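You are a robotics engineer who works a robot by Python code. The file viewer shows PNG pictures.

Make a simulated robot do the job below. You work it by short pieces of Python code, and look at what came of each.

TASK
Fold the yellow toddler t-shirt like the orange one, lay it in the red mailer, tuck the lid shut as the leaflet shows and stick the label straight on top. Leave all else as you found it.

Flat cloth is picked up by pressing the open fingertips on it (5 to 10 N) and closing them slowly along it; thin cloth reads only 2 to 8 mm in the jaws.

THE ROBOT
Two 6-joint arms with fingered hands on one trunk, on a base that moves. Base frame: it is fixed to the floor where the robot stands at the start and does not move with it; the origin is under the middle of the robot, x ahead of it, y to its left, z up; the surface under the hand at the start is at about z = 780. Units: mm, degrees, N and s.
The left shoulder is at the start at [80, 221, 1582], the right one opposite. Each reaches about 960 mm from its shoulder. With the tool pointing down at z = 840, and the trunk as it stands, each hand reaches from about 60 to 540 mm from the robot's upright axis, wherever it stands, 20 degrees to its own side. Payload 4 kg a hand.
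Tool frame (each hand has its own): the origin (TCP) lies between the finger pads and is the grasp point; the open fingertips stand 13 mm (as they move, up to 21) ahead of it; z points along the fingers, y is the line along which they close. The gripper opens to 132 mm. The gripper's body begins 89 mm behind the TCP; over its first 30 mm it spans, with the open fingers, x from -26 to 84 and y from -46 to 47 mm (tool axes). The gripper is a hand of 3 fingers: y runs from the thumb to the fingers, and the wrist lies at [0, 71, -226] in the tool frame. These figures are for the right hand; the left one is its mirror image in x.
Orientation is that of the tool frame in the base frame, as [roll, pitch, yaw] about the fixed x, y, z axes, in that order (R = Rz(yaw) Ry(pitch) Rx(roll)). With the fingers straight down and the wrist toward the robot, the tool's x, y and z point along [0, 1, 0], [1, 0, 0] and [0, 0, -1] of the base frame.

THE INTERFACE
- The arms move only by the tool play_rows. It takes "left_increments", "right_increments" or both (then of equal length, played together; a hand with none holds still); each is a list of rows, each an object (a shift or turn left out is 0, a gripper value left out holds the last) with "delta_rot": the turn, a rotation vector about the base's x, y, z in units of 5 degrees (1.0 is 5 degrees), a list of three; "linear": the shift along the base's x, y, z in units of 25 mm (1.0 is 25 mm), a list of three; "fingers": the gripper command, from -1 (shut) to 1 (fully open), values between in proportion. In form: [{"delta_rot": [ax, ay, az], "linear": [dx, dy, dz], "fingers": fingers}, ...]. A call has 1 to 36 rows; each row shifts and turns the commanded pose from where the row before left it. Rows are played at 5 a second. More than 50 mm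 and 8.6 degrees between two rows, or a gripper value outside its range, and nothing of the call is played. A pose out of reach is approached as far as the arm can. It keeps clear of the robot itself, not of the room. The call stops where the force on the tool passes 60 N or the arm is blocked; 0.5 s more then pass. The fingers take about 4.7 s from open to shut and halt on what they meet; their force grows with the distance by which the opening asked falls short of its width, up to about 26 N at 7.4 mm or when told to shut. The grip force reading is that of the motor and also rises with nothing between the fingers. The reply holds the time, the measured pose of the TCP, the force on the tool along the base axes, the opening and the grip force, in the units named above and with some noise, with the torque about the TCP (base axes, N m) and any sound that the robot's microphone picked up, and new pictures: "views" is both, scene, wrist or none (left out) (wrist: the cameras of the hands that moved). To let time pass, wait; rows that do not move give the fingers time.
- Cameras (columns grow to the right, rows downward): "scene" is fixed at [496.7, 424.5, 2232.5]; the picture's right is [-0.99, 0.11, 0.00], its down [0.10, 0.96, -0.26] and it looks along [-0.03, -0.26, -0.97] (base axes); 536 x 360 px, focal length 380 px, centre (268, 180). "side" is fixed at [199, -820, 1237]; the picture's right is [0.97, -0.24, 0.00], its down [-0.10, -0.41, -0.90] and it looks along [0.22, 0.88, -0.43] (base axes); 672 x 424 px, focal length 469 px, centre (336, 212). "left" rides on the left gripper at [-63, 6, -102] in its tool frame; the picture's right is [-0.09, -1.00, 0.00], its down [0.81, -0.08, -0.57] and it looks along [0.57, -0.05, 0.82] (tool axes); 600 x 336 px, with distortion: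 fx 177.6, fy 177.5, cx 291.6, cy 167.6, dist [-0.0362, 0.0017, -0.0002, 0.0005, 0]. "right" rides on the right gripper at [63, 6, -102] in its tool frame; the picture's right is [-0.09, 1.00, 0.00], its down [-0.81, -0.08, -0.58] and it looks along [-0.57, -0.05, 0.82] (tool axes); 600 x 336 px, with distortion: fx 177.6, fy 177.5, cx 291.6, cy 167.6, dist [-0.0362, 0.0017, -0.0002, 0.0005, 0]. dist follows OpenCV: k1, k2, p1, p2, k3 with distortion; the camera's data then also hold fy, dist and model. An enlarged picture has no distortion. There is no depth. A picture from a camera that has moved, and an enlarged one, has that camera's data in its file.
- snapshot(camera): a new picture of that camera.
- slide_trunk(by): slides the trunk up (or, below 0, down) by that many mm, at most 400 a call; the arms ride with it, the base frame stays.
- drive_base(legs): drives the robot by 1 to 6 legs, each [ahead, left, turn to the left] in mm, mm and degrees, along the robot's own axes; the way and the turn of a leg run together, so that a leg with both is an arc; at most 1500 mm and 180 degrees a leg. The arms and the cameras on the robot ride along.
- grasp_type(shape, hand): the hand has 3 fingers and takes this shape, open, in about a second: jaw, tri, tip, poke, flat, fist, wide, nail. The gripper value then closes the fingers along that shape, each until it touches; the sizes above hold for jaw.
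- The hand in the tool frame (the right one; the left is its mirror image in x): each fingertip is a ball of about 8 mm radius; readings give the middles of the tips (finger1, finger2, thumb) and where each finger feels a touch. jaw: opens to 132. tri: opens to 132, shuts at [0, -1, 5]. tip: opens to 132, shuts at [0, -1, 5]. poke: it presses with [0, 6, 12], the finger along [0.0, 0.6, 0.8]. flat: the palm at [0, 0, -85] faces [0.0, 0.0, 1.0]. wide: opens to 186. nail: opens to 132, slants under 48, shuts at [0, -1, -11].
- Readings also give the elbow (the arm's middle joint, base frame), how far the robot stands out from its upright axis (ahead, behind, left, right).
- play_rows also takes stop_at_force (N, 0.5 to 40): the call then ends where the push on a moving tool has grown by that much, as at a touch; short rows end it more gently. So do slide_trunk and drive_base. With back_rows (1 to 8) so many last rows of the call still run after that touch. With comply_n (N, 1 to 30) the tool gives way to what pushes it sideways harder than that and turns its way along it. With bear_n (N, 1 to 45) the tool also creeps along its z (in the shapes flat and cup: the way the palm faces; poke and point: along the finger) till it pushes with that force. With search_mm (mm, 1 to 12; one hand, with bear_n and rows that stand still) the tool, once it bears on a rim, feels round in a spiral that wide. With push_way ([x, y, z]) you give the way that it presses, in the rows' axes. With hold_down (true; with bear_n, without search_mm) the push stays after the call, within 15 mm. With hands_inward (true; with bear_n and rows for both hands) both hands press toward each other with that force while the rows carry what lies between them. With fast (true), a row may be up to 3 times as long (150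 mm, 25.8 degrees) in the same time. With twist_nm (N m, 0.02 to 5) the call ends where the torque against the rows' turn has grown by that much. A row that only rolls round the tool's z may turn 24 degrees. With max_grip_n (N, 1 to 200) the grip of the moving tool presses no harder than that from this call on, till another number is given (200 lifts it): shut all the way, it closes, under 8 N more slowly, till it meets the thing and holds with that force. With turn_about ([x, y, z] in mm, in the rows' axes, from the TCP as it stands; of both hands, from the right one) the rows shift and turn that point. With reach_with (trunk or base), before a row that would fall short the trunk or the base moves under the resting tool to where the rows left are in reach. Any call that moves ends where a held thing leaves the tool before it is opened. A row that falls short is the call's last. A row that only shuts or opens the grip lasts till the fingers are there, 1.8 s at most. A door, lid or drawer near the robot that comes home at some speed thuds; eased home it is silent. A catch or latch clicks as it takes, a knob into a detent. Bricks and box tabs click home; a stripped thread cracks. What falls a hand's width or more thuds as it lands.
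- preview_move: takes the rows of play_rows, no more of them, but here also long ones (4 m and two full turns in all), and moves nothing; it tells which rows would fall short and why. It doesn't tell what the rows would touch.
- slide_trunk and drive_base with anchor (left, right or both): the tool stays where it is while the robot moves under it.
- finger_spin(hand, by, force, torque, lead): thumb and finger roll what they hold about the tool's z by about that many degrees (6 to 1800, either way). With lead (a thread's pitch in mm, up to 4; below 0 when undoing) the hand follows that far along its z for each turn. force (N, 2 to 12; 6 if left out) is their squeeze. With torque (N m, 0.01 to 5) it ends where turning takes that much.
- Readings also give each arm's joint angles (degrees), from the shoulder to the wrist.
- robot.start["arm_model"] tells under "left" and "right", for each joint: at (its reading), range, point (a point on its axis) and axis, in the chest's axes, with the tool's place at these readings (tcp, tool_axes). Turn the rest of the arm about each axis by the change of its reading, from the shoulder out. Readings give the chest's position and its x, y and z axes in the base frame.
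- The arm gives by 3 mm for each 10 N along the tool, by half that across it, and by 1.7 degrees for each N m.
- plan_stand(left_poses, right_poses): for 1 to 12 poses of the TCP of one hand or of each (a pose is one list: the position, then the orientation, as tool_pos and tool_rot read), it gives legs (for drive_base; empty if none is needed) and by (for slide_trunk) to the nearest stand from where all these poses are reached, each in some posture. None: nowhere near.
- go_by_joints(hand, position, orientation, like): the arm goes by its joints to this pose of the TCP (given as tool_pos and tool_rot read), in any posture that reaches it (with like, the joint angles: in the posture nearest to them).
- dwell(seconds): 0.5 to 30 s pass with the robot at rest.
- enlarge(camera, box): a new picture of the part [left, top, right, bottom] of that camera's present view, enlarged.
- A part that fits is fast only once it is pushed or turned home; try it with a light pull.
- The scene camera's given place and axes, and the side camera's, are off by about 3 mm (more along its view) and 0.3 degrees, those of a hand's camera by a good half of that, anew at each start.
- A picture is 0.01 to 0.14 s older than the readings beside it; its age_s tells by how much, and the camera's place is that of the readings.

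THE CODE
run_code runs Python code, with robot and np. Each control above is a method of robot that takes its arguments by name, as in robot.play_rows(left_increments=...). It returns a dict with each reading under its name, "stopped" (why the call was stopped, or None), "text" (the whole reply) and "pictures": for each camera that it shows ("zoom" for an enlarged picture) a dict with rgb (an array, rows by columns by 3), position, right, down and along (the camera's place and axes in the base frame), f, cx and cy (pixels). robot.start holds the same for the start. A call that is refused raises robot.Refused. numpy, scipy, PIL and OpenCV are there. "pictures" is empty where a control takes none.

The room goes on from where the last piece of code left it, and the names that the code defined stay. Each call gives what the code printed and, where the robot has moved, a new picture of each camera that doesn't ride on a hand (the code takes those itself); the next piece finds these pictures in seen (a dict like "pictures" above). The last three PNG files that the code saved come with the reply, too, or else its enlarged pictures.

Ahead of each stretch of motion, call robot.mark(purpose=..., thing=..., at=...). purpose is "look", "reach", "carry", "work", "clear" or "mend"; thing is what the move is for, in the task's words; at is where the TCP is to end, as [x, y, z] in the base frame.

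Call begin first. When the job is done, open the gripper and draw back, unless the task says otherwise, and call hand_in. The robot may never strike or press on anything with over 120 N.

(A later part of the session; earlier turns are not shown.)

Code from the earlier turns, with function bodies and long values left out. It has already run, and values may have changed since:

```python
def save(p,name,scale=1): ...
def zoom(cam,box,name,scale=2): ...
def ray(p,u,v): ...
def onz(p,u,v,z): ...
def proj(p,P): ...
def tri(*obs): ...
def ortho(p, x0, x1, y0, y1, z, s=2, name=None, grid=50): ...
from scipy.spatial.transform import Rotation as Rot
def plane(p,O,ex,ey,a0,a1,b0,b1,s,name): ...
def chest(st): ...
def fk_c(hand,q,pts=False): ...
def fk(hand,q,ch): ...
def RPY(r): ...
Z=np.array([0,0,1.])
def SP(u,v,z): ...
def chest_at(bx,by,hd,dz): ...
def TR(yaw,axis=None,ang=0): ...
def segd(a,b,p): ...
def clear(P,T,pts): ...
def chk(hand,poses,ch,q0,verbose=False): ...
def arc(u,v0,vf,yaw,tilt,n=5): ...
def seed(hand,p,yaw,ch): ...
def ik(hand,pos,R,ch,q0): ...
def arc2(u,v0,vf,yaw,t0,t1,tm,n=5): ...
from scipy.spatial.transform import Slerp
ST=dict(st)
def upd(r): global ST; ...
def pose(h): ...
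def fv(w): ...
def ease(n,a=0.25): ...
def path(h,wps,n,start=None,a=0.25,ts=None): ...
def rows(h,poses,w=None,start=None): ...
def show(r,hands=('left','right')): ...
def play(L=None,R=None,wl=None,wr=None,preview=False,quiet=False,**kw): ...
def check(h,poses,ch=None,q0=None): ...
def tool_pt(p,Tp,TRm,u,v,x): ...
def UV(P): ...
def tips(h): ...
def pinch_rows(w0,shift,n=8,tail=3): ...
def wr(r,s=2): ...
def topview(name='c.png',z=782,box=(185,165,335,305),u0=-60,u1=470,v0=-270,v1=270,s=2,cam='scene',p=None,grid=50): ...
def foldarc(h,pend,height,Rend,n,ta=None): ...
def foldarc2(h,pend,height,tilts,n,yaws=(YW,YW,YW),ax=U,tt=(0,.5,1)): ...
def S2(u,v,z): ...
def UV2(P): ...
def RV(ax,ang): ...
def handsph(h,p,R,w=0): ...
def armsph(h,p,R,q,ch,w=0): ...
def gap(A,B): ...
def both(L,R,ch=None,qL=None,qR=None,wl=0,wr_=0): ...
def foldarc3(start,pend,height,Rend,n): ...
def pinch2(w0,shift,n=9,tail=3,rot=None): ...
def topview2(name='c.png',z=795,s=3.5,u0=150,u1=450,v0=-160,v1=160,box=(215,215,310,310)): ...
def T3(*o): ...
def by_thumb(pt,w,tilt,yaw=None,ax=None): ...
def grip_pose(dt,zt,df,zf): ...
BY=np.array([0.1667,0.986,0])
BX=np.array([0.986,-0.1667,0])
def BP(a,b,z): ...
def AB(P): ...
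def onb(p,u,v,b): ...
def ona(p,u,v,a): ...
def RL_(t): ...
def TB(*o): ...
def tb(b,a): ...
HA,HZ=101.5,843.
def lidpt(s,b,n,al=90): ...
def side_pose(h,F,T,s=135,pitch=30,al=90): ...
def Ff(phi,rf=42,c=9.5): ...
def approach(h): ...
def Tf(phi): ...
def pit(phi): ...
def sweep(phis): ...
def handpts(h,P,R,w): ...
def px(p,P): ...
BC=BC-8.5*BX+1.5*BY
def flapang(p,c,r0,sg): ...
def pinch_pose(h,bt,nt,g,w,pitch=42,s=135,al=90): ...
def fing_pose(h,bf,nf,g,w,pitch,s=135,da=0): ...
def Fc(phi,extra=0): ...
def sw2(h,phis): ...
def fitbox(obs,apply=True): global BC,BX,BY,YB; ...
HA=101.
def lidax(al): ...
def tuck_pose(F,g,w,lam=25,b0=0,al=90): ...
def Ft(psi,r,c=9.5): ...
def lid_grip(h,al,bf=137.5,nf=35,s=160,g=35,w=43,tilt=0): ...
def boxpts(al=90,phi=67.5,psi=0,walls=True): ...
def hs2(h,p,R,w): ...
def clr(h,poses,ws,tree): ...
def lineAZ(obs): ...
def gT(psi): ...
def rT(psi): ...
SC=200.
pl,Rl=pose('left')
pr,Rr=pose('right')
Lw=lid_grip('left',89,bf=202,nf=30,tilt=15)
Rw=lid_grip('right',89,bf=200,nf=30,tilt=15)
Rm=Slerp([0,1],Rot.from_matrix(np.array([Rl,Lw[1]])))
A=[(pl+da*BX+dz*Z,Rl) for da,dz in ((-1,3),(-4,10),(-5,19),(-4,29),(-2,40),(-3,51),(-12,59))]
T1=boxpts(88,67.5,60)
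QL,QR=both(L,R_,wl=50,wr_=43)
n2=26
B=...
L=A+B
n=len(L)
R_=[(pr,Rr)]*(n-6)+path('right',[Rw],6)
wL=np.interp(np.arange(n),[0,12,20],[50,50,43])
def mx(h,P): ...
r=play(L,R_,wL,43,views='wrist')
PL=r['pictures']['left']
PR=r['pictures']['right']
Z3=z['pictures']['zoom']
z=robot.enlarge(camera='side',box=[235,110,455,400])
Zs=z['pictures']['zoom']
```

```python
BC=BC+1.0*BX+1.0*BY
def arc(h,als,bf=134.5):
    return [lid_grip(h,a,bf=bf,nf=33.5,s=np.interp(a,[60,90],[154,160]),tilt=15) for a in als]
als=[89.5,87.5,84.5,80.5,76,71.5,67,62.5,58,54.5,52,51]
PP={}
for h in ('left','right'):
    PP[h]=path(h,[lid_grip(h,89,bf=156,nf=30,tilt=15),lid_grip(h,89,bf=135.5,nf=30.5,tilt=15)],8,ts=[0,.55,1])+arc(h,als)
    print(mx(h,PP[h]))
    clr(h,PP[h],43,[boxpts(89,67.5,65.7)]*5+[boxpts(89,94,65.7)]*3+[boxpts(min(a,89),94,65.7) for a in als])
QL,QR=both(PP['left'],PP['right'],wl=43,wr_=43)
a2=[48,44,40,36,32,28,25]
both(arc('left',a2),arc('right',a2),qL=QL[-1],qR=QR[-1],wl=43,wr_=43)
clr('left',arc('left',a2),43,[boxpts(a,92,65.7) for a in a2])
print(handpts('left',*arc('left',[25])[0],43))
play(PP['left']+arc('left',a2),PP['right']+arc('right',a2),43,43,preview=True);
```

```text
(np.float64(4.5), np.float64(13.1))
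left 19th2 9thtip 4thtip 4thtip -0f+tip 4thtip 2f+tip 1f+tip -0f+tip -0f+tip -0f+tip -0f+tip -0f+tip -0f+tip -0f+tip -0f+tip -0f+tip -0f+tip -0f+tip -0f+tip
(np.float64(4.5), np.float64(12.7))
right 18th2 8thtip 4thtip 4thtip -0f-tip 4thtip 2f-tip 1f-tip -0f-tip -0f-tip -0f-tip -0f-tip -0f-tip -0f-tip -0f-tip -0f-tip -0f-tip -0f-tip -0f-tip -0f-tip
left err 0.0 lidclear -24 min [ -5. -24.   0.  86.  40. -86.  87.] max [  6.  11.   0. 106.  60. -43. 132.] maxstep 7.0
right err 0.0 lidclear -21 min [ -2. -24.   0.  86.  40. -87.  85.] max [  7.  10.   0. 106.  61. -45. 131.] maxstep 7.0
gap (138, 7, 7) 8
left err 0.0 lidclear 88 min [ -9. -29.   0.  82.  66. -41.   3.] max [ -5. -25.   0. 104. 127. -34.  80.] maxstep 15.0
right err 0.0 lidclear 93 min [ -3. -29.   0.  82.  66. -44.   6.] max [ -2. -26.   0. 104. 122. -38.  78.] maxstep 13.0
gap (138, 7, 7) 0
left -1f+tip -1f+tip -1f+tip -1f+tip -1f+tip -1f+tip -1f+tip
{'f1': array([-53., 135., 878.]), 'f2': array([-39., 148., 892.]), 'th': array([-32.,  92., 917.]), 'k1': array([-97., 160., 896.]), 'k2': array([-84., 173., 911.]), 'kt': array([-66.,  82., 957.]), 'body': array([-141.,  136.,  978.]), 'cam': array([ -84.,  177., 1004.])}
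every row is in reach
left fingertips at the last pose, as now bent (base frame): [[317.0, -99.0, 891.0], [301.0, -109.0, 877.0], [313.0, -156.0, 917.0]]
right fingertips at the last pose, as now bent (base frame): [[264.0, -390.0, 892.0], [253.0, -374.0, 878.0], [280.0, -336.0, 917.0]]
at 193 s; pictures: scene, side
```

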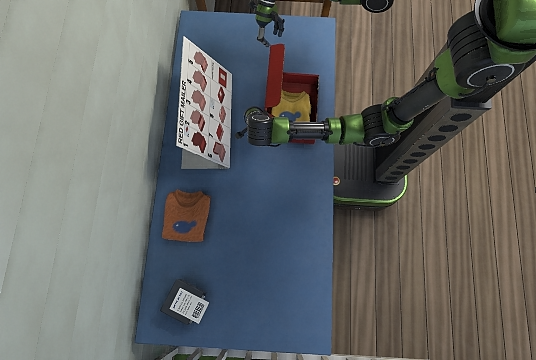

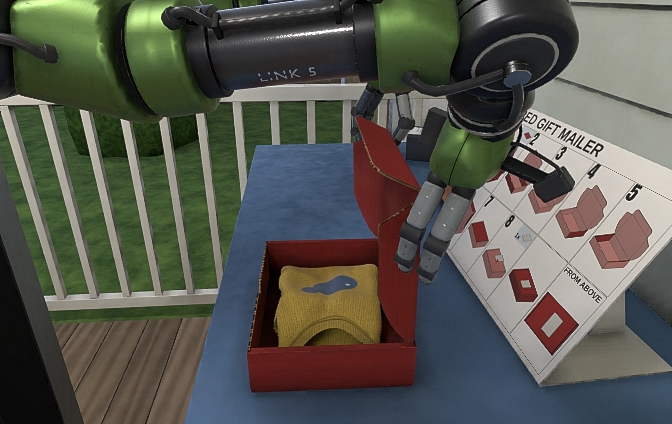

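```python
robot.mark(purpose='work',thing='red mailer lid',at=[float(x) for x in PP['left'][-1][0]])
r=play(PP['left'],PP['right'],43,43,views='wrist'); wr(r); PL=r['pictures']['left']; PR=r['pictures']['right']
for h in ('left','right'): print(h,[AB(np.array(t)).round(1) for t in tips(h)])
z=robot.enlarge(camera='side',box=[235,110,455,400]); Zs=z['pictures']['zoom']; save(Zs,'c.png',2)
```

```text
t 198.6 stopped: None
left [347.5, -135.3, 960.2] [-157.9, 17.3, -155.1] F [2.5, 0.3, 3.1] w 44.4 g 0.0
right [305.7, -367.4, 960.4] [-157.5, -17.0, -45.8] F [0.0, -0.7, -0.1] w 42.7 g 0.1
  > left_touch: [-, [15.3, 24.5, 5.8], [5.9, -25.5, 5.0]]
  > right_touch: [-, [-14.6, 25.3, 5.5], -]
  > left joints allow a turn about the tool's z of: [300.0, -30.0]
  > right joints allow a turn about the tool's z of: [30.0, -300.0]
left [array([ -3.2, 148.2, 948.4]), array([-21.9, 135.4, 941.8]), array([ 12.1,  93.7, 968. ])]
right [array([  -2.9, -147.4,  948.5]), array([ -22.3, -134.7,  941.1]), array([ 13.6, -91.2, 968.1])]
at 199 s; pictures: scene, side, a.png, b.png, c.png
```

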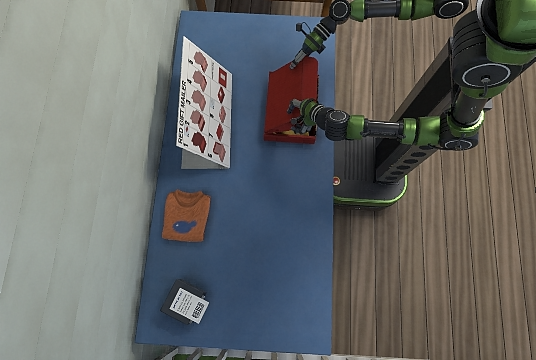

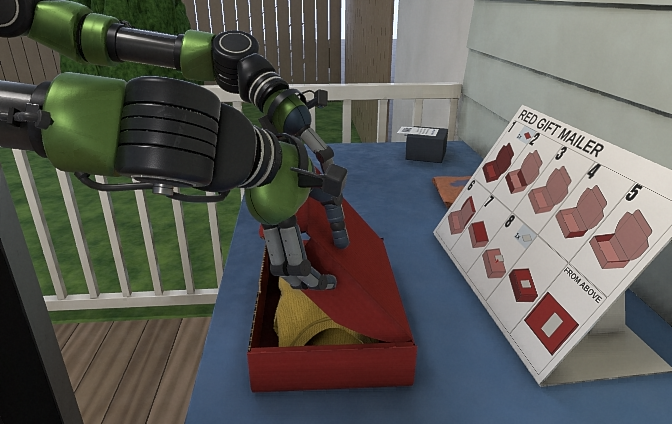

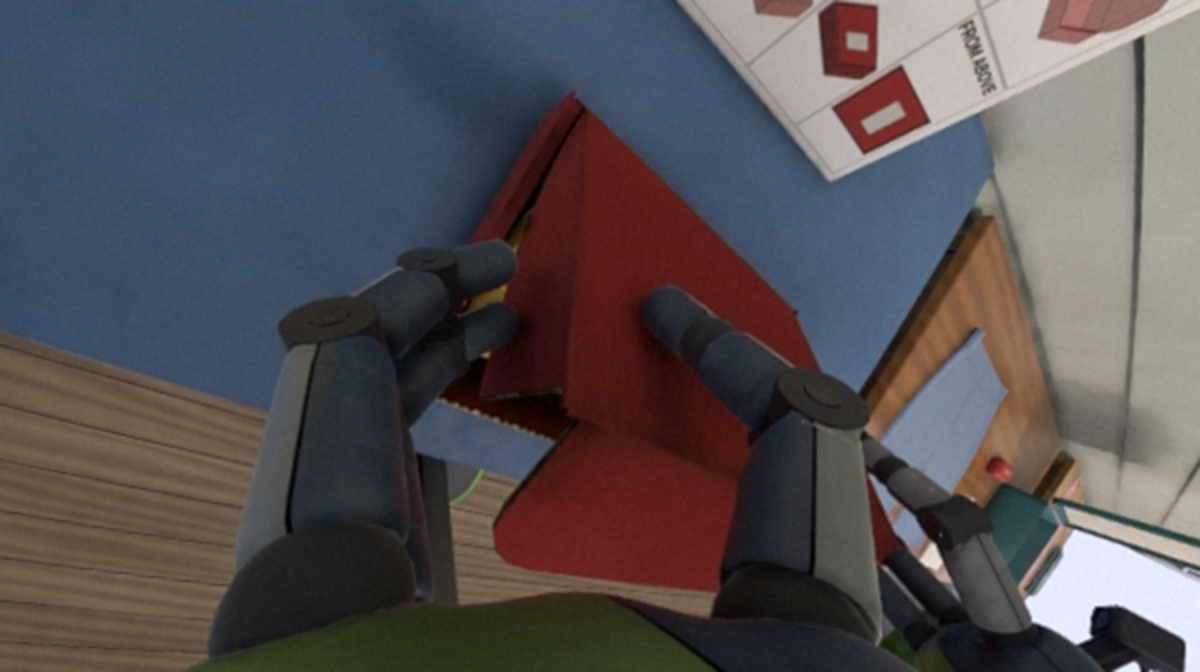

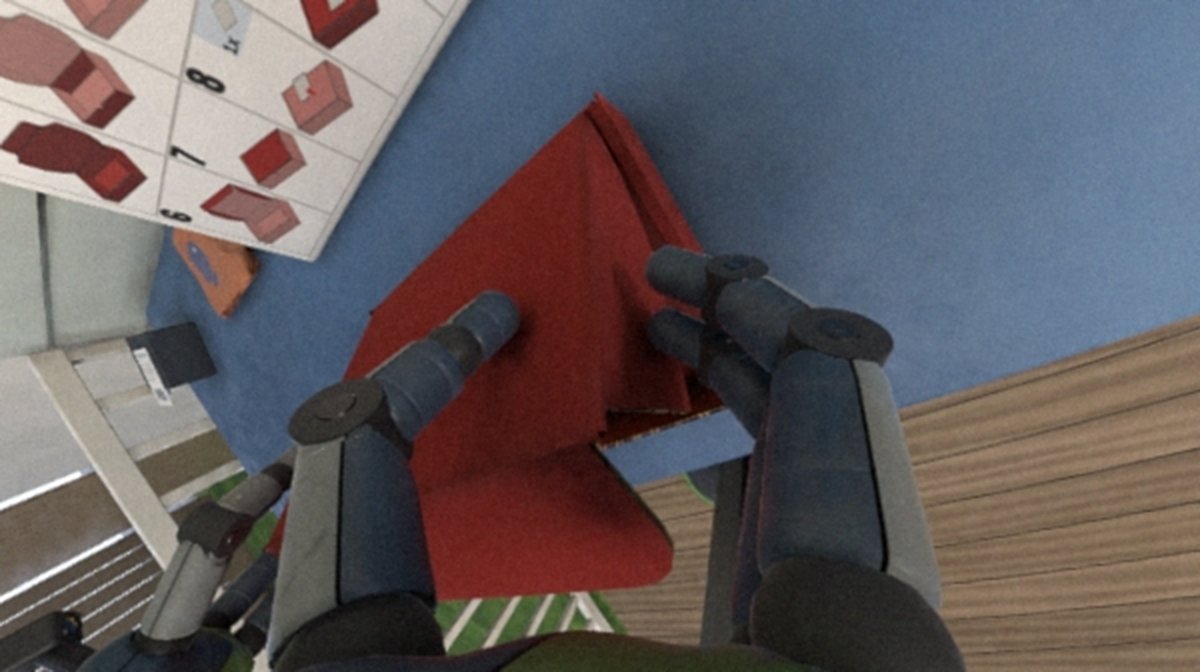

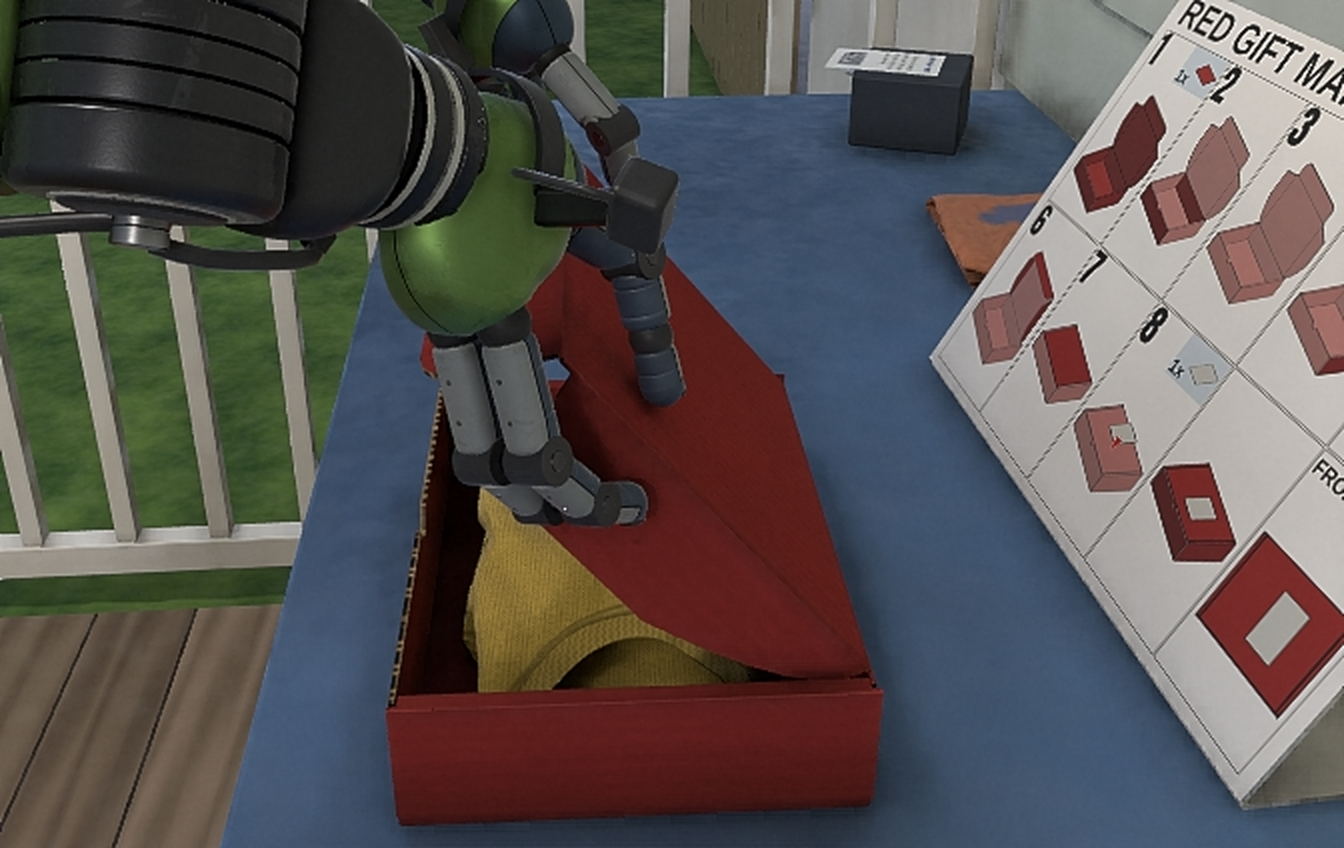

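```python
def onplane(p,u,v,O,nrm):
    o,d=ray(p,u,v); return o+d*((O-o)@nrm)/(d@nrm)
def LC(P,al):
    es,en=lidax(al); d=P-BP(HA,0,HZ); return np.array([d@es,d@BY,d@en]).round(1)
es,en=lidax(51.3)
for nm,p,c,r0 in (('L',PL,(481,399),(563,391)),('R',PR,(690,411),(607,410))):
    print(nm,LC(onplane(p,c[0]/2,c[1]/2,lidpt(174,0,0,51.3),es),51.3),LC(onplane(p,r0[0]/2,r0[1]/2,lidpt(194,0,0,51.3),es),51.3))
print('R corner side',LC(onplane(Zs,643/2,623/2,lidpt(88,0,54,51.3),en),51.3), LC(onplane(Zs,643/2,623/2,lidpt(88,0,54,51.3),es),51.3))
z=robot.enlarge(camera='left',box=[215,35,335,145]); save(z['pictures']['zoom'],'a.png',2)
z=robot.enlarge(camera='right',box=[265,35,385,145]); save(z['pictures']['zoom'],'b.png',2)
z=robot.enlarge(camera='scene',box=[255,50,335,150]); save(z['pictures']['zoom'],'c.png',2)
```

```text
L [174.  129.3  53.5] [194.  129.4   1.3]
R [ 174.  -125.1   60.9] [ 194.  -123.8    7.5]
R corner side [  92.8 -137.8   54. ] [  88.  -130.6   57.3]
at 199 s; pictures: a.png, b.png, c.png
```

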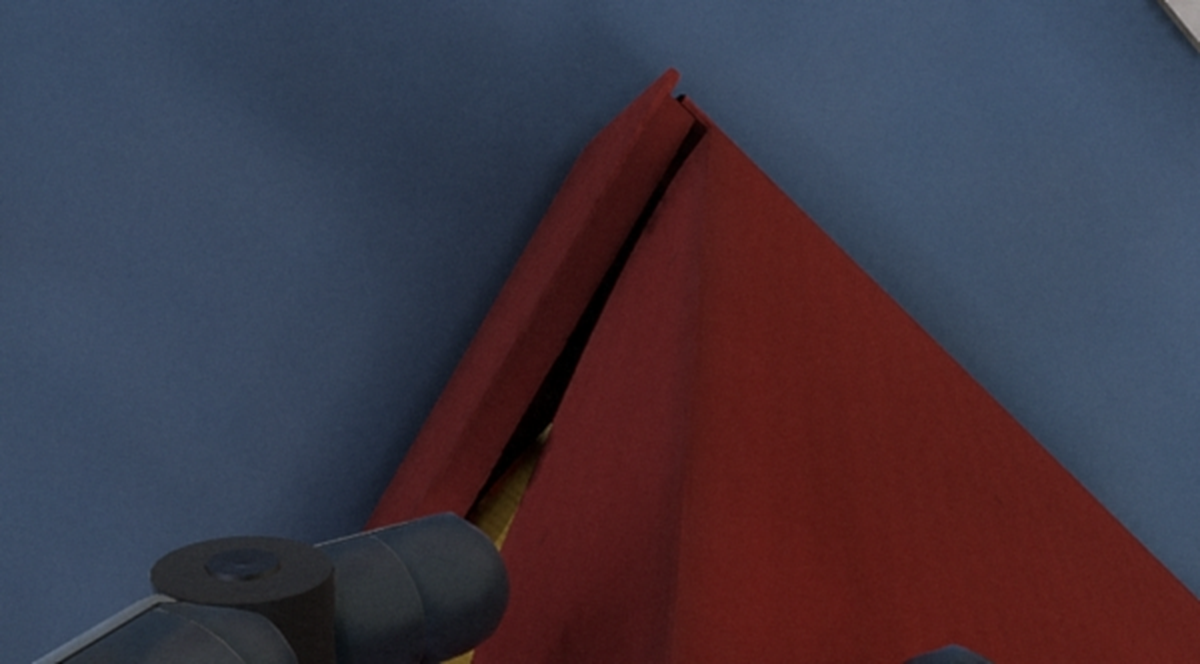

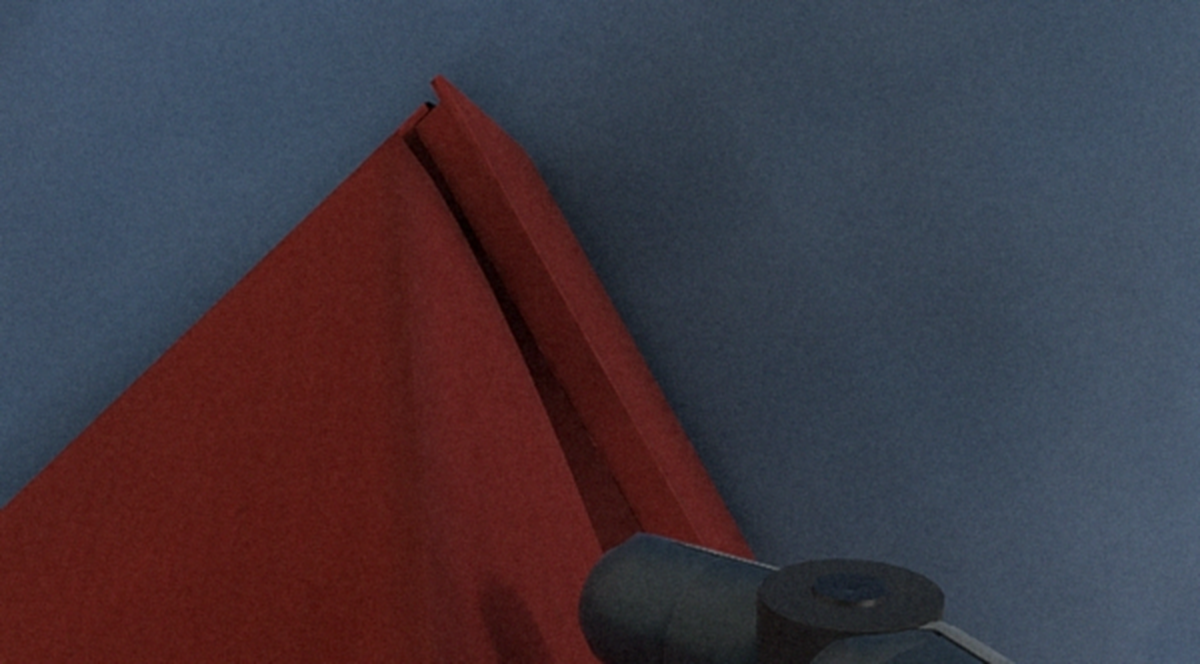

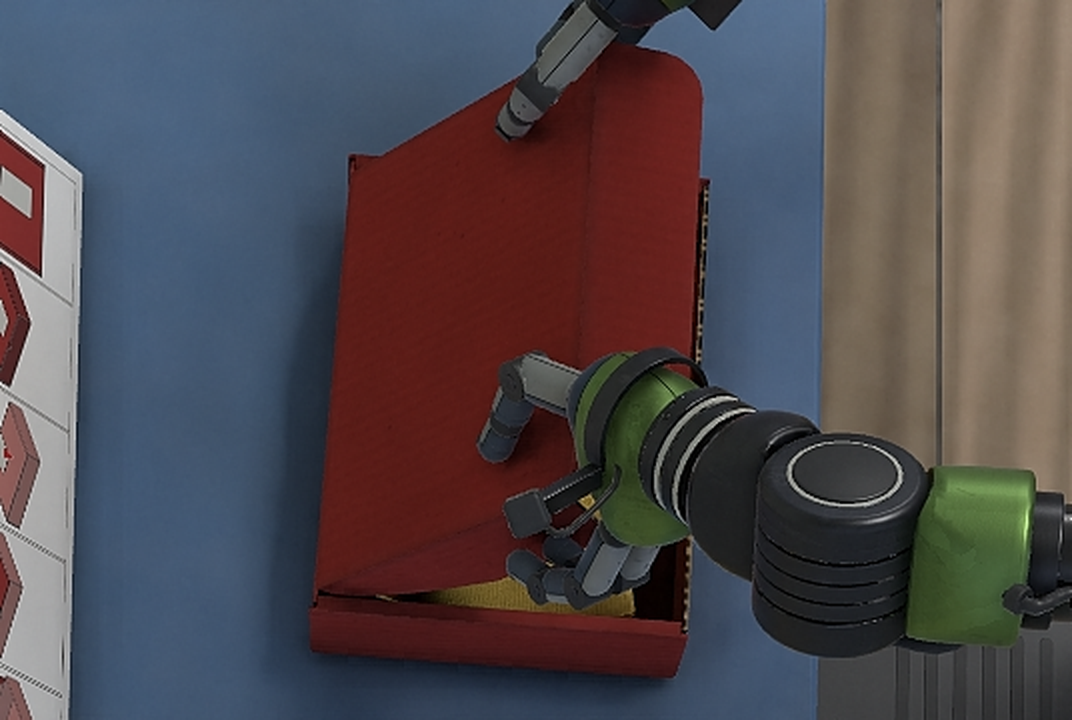

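```python
a2=[50.5,49,46.5,43.5,40.5,37,33.5,30,26.5,24,23]; bfs=[133,131.5,131.5,131.5,131.5,131.5,132,133,134,134.5,134.5]
PP={h:[arc(h,[a],bf)[0] for a,bf in zip(a2,bfs)] for h in ('left','right')}
robot.mark(purpose='work',thing='red mailer lid',at=[float(x) for x in PP['left'][-1][0]])
r=play(PP['left'],PP['right'],views='wrist'); wr(r); PL=r['pictures']['left']; PR=r['pictures']['right']
for h in ('left','right'): print(h,[AB(np.array(t)).round(1) for t in tips(h)])
z=robot.enlarge(camera='side',box=[215,200,455,400]); Zs=z['pictures']['zoom']; save(Zs,'c.png',2)
```

```text
t 201.8 stopped: None
left [305.7, -128.5, 898.5] [-137.1, 38.7, -144.8] F [2.4, -0.6, 4.6] w 42.3 g 0.0
right [263.0, -360.3, 898.2] [-137.2, -38.8, -56.2] F [1.1, 1.2, 0.2] w 43.0 g 0.0
  > left_touch: [-, [15.0, 23.9, 6.0], [5.2, -26.4, 6.2]]
  > right_touch: [-, [-15.0, 23.5, 5.6], [-6.2, -26.4, 6.3]]
  > left joints allow a turn about the tool's z of: [320.0, -10.0]
  > right joints allow a turn about the tool's z of: [20.0, -320.0]
left [array([-40. , 147.3, 887.5]), array([-53.3, 133.6, 872.4]), array([-33.3,  91.4, 911.9])]
right [array([ -40.8, -148.2,  887.2]), array([ -54.1, -134.3,  872.2]), array([-34.8, -92. , 912. ])]
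at 202 s; pictures: scene, side, a.png, b.png, c.png
```

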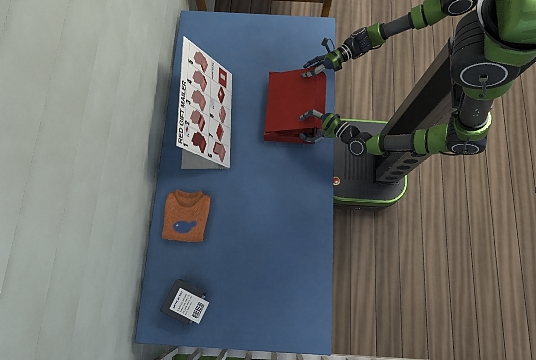

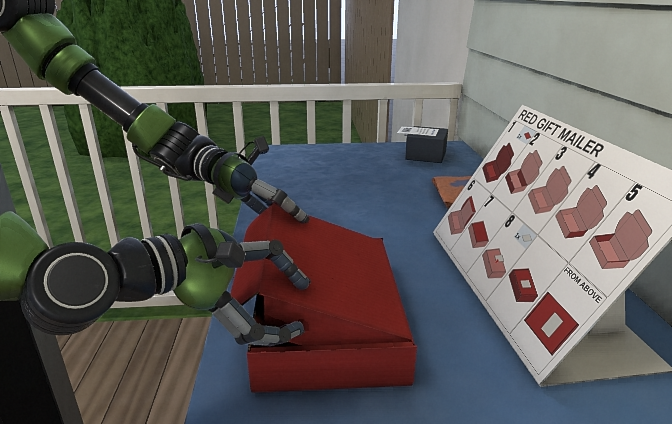

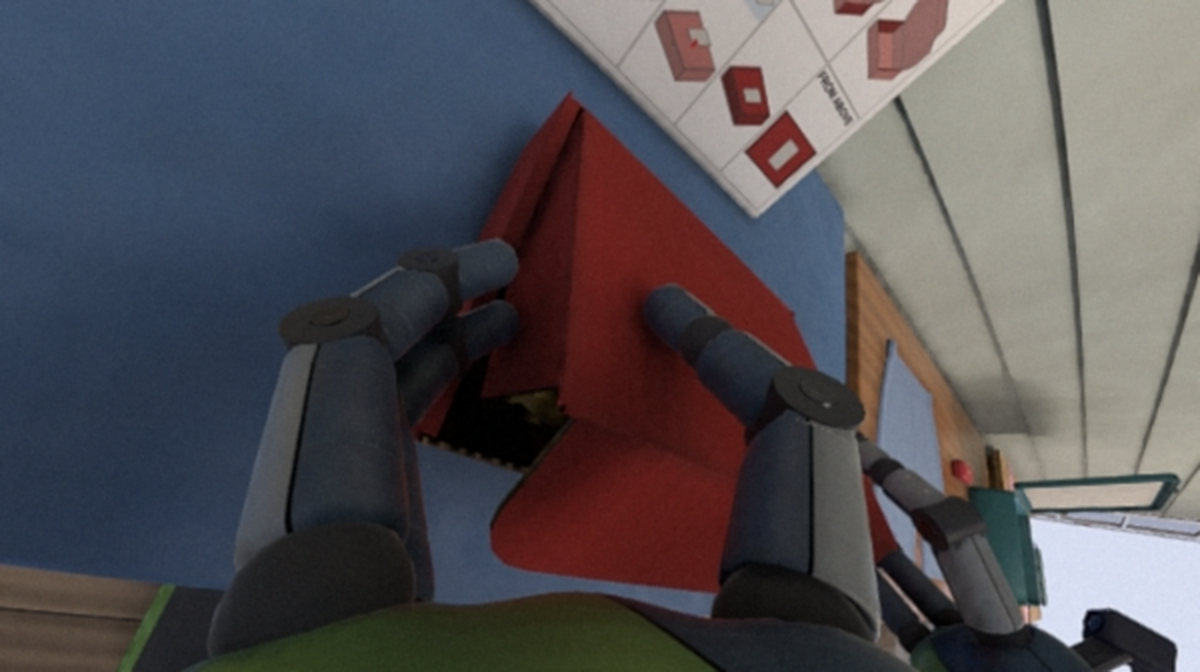

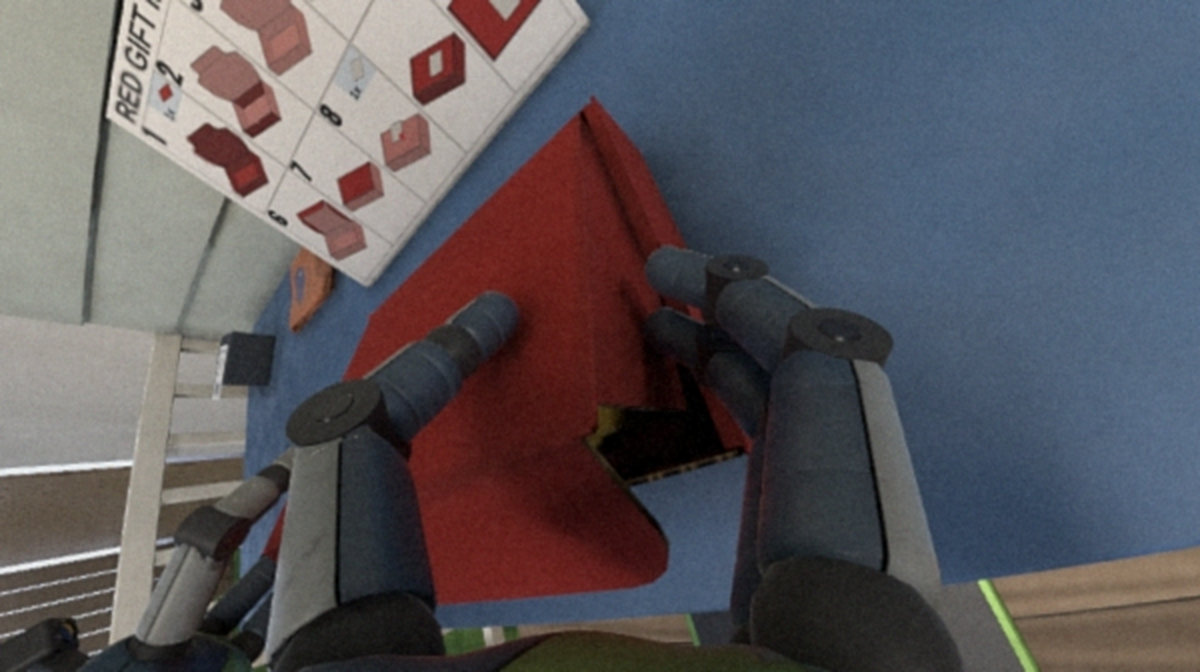

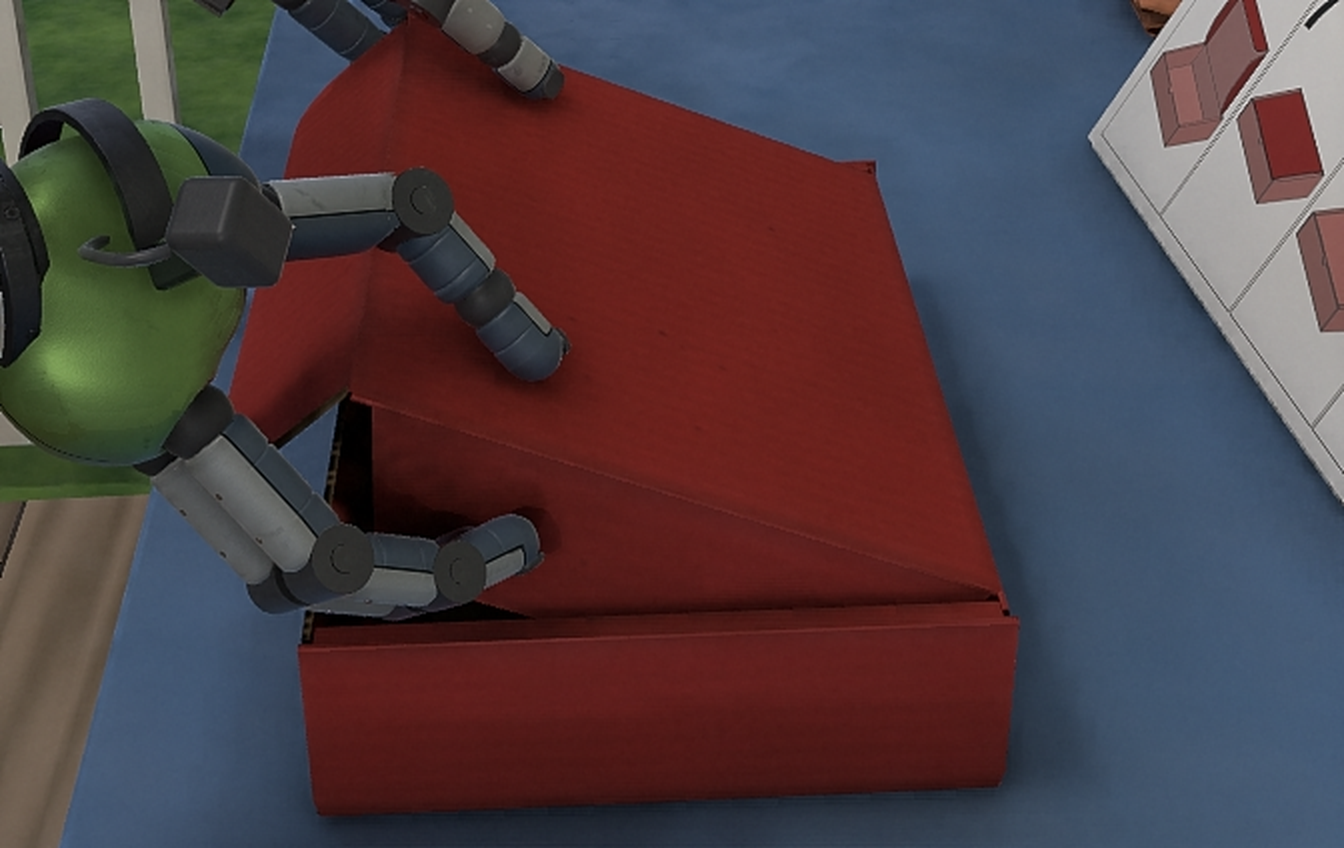

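```python
def tuck2(psi,al,r=31,w=36,lam=20,b0=0,off=0,nf=-9.5):
    T=Ft(psi,r,9.5+off); D=w+17; dn=nf-T[1]; ds=-np.sqrt(D*D-dn*dn); g=np.degrees(np.arctan2(dn,ds))
    P,R=tuck_pose((0,0),g,w,lam,b0,al)
    th=lidpt(T[0],b0,T[1],al); P=th-R@np.array([0,-(w/2+9),4])
    es,en=lidax(al); nn=max((P+R@np.array([x,w/2+8,5])-BP(HA,0,HZ))@en for x in (12,-12))
    return P,R,round(T[0]+ds-SC,1),round(nn,1)
ch=chest(ST)
for lam in (0,15,30):
    q=ST['left_joint angles']; print(lam)
    for psi,al,off in ((66,23,4),(85,22,0),(105,20,0),(105,12,0)):
        P,R,fs,nn=tuck2(psi,al,lam=lam,off=off); q,e=ik('left',P,R,ch,[-30,0,0,90,20,-90,0] if psi==66 else q); print('  ',psi,al,q.round(),round(e,1),fs,nn)
def block_pose(w=70,lean=0,zt=826,da=0,b0=0):
    y=-BY; z=-Z*np.cos(np.radians(lean))-BX*np.sin(np.radians(lean)); R=np.stack([np.cross(y,z),y,z],1)
    f=min([np.array([x,w/2+8,5]) for x in (12,-12)],key=lambda v:(R@v)@BX); t=np.array([0,-(w/2+9),4])
    d=R@(f-t); ang=np.degrees(np.arctan2(d@BX,-(d@BY))); R=RV(Z,-ang)@R if isinstance(RV(Z,1),np.ndarray) else RV(Z,-ang).as_matrix()@R
    mid=R@(f+t)/2
    return BP(102.5+8+da,b0,zt)-mid,R
for lean in (0,10,20):
    P,R=block_pose(lean=lean); q,e=ik('right',P,R,ch,ST['right_joint angles']); print(lean,q.round(),round(e,1),handpts('right',P,R,70))
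    C,rr,nm=hs2('right',P,R,70); d=boxpts(23,90,66).query(C)[0]-rr-1.5; print([(nm[i],round(d[i],1)) for i in np.argsort(d)[:6]])
```

```text
0
   66 23 [ -40.   -4.    0.   92.   17. -107.   42.] 0.0 -17.1 -8.7
   85 22 [-45.  -8.   0.  94.  10. -96.  45.] 0.0 -23.1 -8.8
   105 20 [-47. -10.   0.  93.   6. -88.  46.] 0.0 -31.3 -8.9
   105 12 [-53. -12.   0.  88.  -0. -76.  52.] 0.0 -31.3 -8.9
15
   66 23 [ -31.   -9.    0.   95.   24. -103.   26.] 0.0 -17.1 -6.3
   85 22 [-36. -13.   0.  97.  18. -89.  26.] 0.0 -23.1 -6.8
   105 20 [-38. -15.   0.  96.  15. -81.  27.] 0.0 -31.3 -7.0
   105 12 [-43. -17.   0.  92.  10. -68.  30.] 0.0 -31.3 -7.0
30
   66 23 [ -22.  -11.    0.   94.   32. -100.    8.] 0.0 -17.1 -4.1
   85 22 [-25. -15.   0.  96.  28. -87.   5.] 0.0 -23.1 -4.9
   105 20 [-26. -17.   0.  94.  26. -79.   3.] 0.0 -31.3 -5.3
   105 12 [-30. -19.   0.  90.  24. -64.   1.] 0.0 -31.3 -5.3
0 [-17.  37.   0.  12.  51. -55.  67.] 3.5 {'f1': array([134., -41., 826.]), 'f2': array([111., -44., 826.]), 'th': array([111.,  44., 826.]), 'k1': array([136., -55., 876.]), 'k2': array([113., -59., 876.]), 'kt': array([109.,  58., 876.]), 'body': array([117.,   0., 956.]), 'cam': array([187.,   4., 932.])}
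[('th2', np.float64(-2.6)), ('th2', np.float64(-1.9)), ('th2', np.float64(-0.9)), ('f-2', np.float64(-0.6)), ('f-2', np.float64(-0.5)), ('f-2', np.float64(-0.2))]
10 [-17.  39.   0.  12.  48. -61.  74.] 29.4 {'f1': array([134., -41., 822.]), 'f2': array([111., -44., 827.]), 'th': array([110.,  44., 825.]), 'k1': array([145., -54., 872.]), 'k2': array([121., -57., 876.]), 'kt': array([117.,  59., 874.]), 'body': array([139.,   3., 952.]), 'cam': array([204.,   6., 918.])}
[('thtip', np.float64(0.1)), ('f-tip', np.float64(0.1)), ('th2', np.float64(0.2)), ('th2', np.float64(0.3)), ('th2', np.float64(0.4)), ('f-2', np.float64(1.0))]
20 [-16.  40.   0.  12.  46. -66.  81.] 57.3 {'f1': array([133., -41., 819.]), 'f2': array([110., -44., 828.]), 'th': array([111.,  44., 824.]), 'k1': array([152., -53., 866.]), 'k2': array([129., -56., 875.]), 'kt': array([125.,  60., 870.]), 'body': array([160.,   6., 946.]), 'cam': array([218.,   8., 900.])}
[('thtip', np.float64(-0.1)), ('f-tip', np.float64(0.2)), ('th2', np.float64(1.1)), ('f-2', np.float64(2.2)), ('th2', np.float64(2.3)), ('th2', np.float64(3.5))]
at 202 s; pictures: none, as the robot has not moved
```

```python
LM=20
def tk(psi,al,off=0,r=31,dn=0):
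    P,R,fs,nn=tuck2(psi,al,r=r,lam=LM,off=off,nf=-12.3); return P+dn*lidax(al)[1],R
pl,Rl=pose('left'); pr,Rr=pose('right')
Le=tk(66,23,off=4); print(tuck2(66,23,lam=LM,off=4,nf=-12.3)[2:],AB(Le[0]))
Rm=Slerp([0,1],Rot.from_matrix(np.array([Rl,Le[1]]))); print(np.degrees((Rot.from_matrix(Le[1]@Rl.T)).magnitude()))
n=20
L=path('left',[(pl+14*BY+16*Z,Rl),(BP(-55,115,958),Rm(.25).as_matrix()),(BP(-85,40,962),Rm(.8).as_matrix()),(Le[0]+22*Z,Le[1]),Le],n,ts=[0,.13,.38,.7,.88,1],a=0.18)
T2=boxpts(23,89,66)
clr('left',L,np.interp(np.arange(n),[0,6,14],[43,43,36]),T2); print(mx('left',L))
# right: turn about the thumb so its finger lets the flap rest on the wall
es,en=lidax(23); th=tips('right')[2]
def about(P,R,c,axis,deg):
    Q=Rot.from_rotvec(np.radians(deg)*axis).as_matrix(); return c+Q@(P-c),Q@R
for sgn in (1,-1): print(sgn,handpts('right',*about(pr,Rr,th,es,6*sgn),43))
QL,QR=both(L,[(pr,Rr)]*n,wl=43,wr_=43); print(QL.round()[::3])
Bk=block_pose(lean=-8,zt=830,da=4.5)
C,rr,nm=hs2('right',*Bk,70); d=T2.query(C)[0]-rr-1.5; print([(nm[i],round(d[i],1)) for i in np.argsort(d)[:6]],ik('right',*Bk,ch,ST['right_joint angles']))
```

```text
(np.float64(-14.7), np.float64(-8.5)) [-90.6   1.4 922. ]
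118.74744112709143
left -1f+tip 4f+tip 10f+tip 12f+tip 12f+tip 13f+tip 18f+tip 20f+tip 22f+tip 25f+tip 26thtip 26thtip 28thtip 29thtip 27thtip 22thtip 17thtip 9f+tip 3f+tip -0f+tip
(np.float64(11.7), np.float64(17.1))
1 {'f1': array([ -39., -150.,  893.]), 'f2': array([ -52., -139.,  877.]), 'th': array([-35., -93., 912.]), 'k1': array([ -83., -176.,  912.]), 'k2': array([ -97., -165.,  896.]), 'kt': array([-70., -80., 950.]), 'body': array([-144., -135.,  974.]), 'cam': array([ -87., -170., 1005.])}
-1 {'f1': array([ -43., -145.,  882.]), 'f2': array([ -56., -130.,  868.]), 'th': array([-35., -93., 912.]), 'k1': array([ -90., -170.,  896.]), 'k2': array([-102., -155.,  883.]), 'kt': array([-69., -85., 952.]), 'body': array([-148., -137.,  965.]), 'cam': array([ -94., -182.,  989.])}
left err 0.0 lidclear 130 min [ -30.  -31.    0.   79.   25. -101.   -1.] max [ 11. -12.   0. 107. 129. -44.  24.] maxstep 12.0
right err 0.0 lidclear 155 min [ -4. -27.   0.  79. 126. -46.   1.] max [ -4. -27.   0.  79. 126. -46.   1.] maxstep 0.0
gap (50, 9, 7) 16
[[ -8. -27.   0.  79. 129. -44.  -1.]
 [  1. -29.   0.  85. 115. -49.   9.]
 [ 10. -31.   0.  96.  85. -65.  21.]
 [  6. -27.   0. 103.  63. -80.  21.]
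 [-12. -22.   0. 107.  41. -91.  23.]
 [-28. -14.   0. 103.  28. -99.  23.]
 [-30. -12.   0.  98.  25. -98.  21.]]
[('th2', np.float64(0.9)), ('th2', np.float64(1.2)), ('f-2', np.float64(2.0)), ('f-2', np.float64(2.1)), ('th2', np.float64(2.8)), ('f-2', np.float64(3.3))] (array([-17.4,  24.3,   0. ,  36.8,  47.6, -56.4,  71.2]), 3.147905217125496e-11)
at 202 s; pictures: none, as the robot has not moved
```

```python
n=22
L=path('left',[(pl+14*BY+16*Z,Rm(.06).as_matrix()),(BP(-55,115,958),Rm(.36).as_matrix()),(BP(-85,40,962),Rm(.78).as_matrix()),(Le[0]+22*Z,Rm(.96).as_matrix()),Le],n,ts=[0,.12,.38,.7,.87,1],a=0.16)
wL=np.interp(np.arange(n),[0,6,14],[43,43,36])
R_=[about(pr,Rr,th,es,d) for d in (1.5,3.5,5)]; R_+=[R_[-1]]*(n-3)
clr('left',L,wL,T2); print(mx('left',L)); both(L,R_,wl=43,wr_=43)
assert mx('left',L)[0]<8.55
robot.mark(purpose='reach',thing='red mailer lid tuck flap',at=[float(x) for x in Le[0]])
r=play(L,R_,wL,None,views='wrist'); wr(r); PL=r['pictures']['left']; PR=r['pictures']['right']
for h in ('left','right'): print(h,[AB(np.array(t)).round(1) for t in tips(h)])
z=robot.enlarge(camera='side',box=[215,200,455,400]); Zs=z['pictures']['zoom']; save(Zs,'c.png',2)
```

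```text
left -0f+tip 5f+tip 10thtip 14f+tip 15f+tip 16f+tip 20f+tip 24f+tip 25f+tip 26f+tip 26thtip 25thtip 26thtip 27thtip 29thtip 28thtip 25thtip 20f+tip 14f+tip 7f+tip 2f+tip -0f+tip
(np.float64(8.0), np.float64(15.9))
left err 0.0 lidclear 130 min [-30. -29.   0.  79.  25. -98.  -0.] max [ 13. -12.   0. 107. 127. -44.  25.] maxstep 10.0
right err 0.0 lidclear 153 min [ -4. -28.   0.  80. 120. -45.   1.] max [ -3. -28.   0.  81. 124. -44.   2.] maxstep 3.0
gap (50, 9, 7) 18
t 206.9 stopped: None
left [239.5, -235.3, 922.1] [160.3, 18.6, 72.8] F [0.9, 0.7, 3.6] w 36.7 g 0.1
right [263.9, -361.4, 899.6] [-141.7, -41.9, -51.3] F [0.2, 2.5, 0.1] w 42.3 g 0.1
  > left_touch: [-, [15.7, 26.7, 14.0], -]
  > left joints allow a turn about the tool's z of: [200.0, -130.0]
  > right joints allow a turn about the tool's z of: [20.0, -310.0]
left [array([-65.5, -13.2, 928.6]), array([-62.8,   9.6, 922.3]), array([-114.7,   -0.6,  909.5])]
right [array([ -38.6, -149.7,  891. ]), array([ -51.6, -137.4,  874.6]), array([-34.3, -92.1, 911.1])]
at 207 s; pictures: scene, side, a.png, b.png, c.png
```

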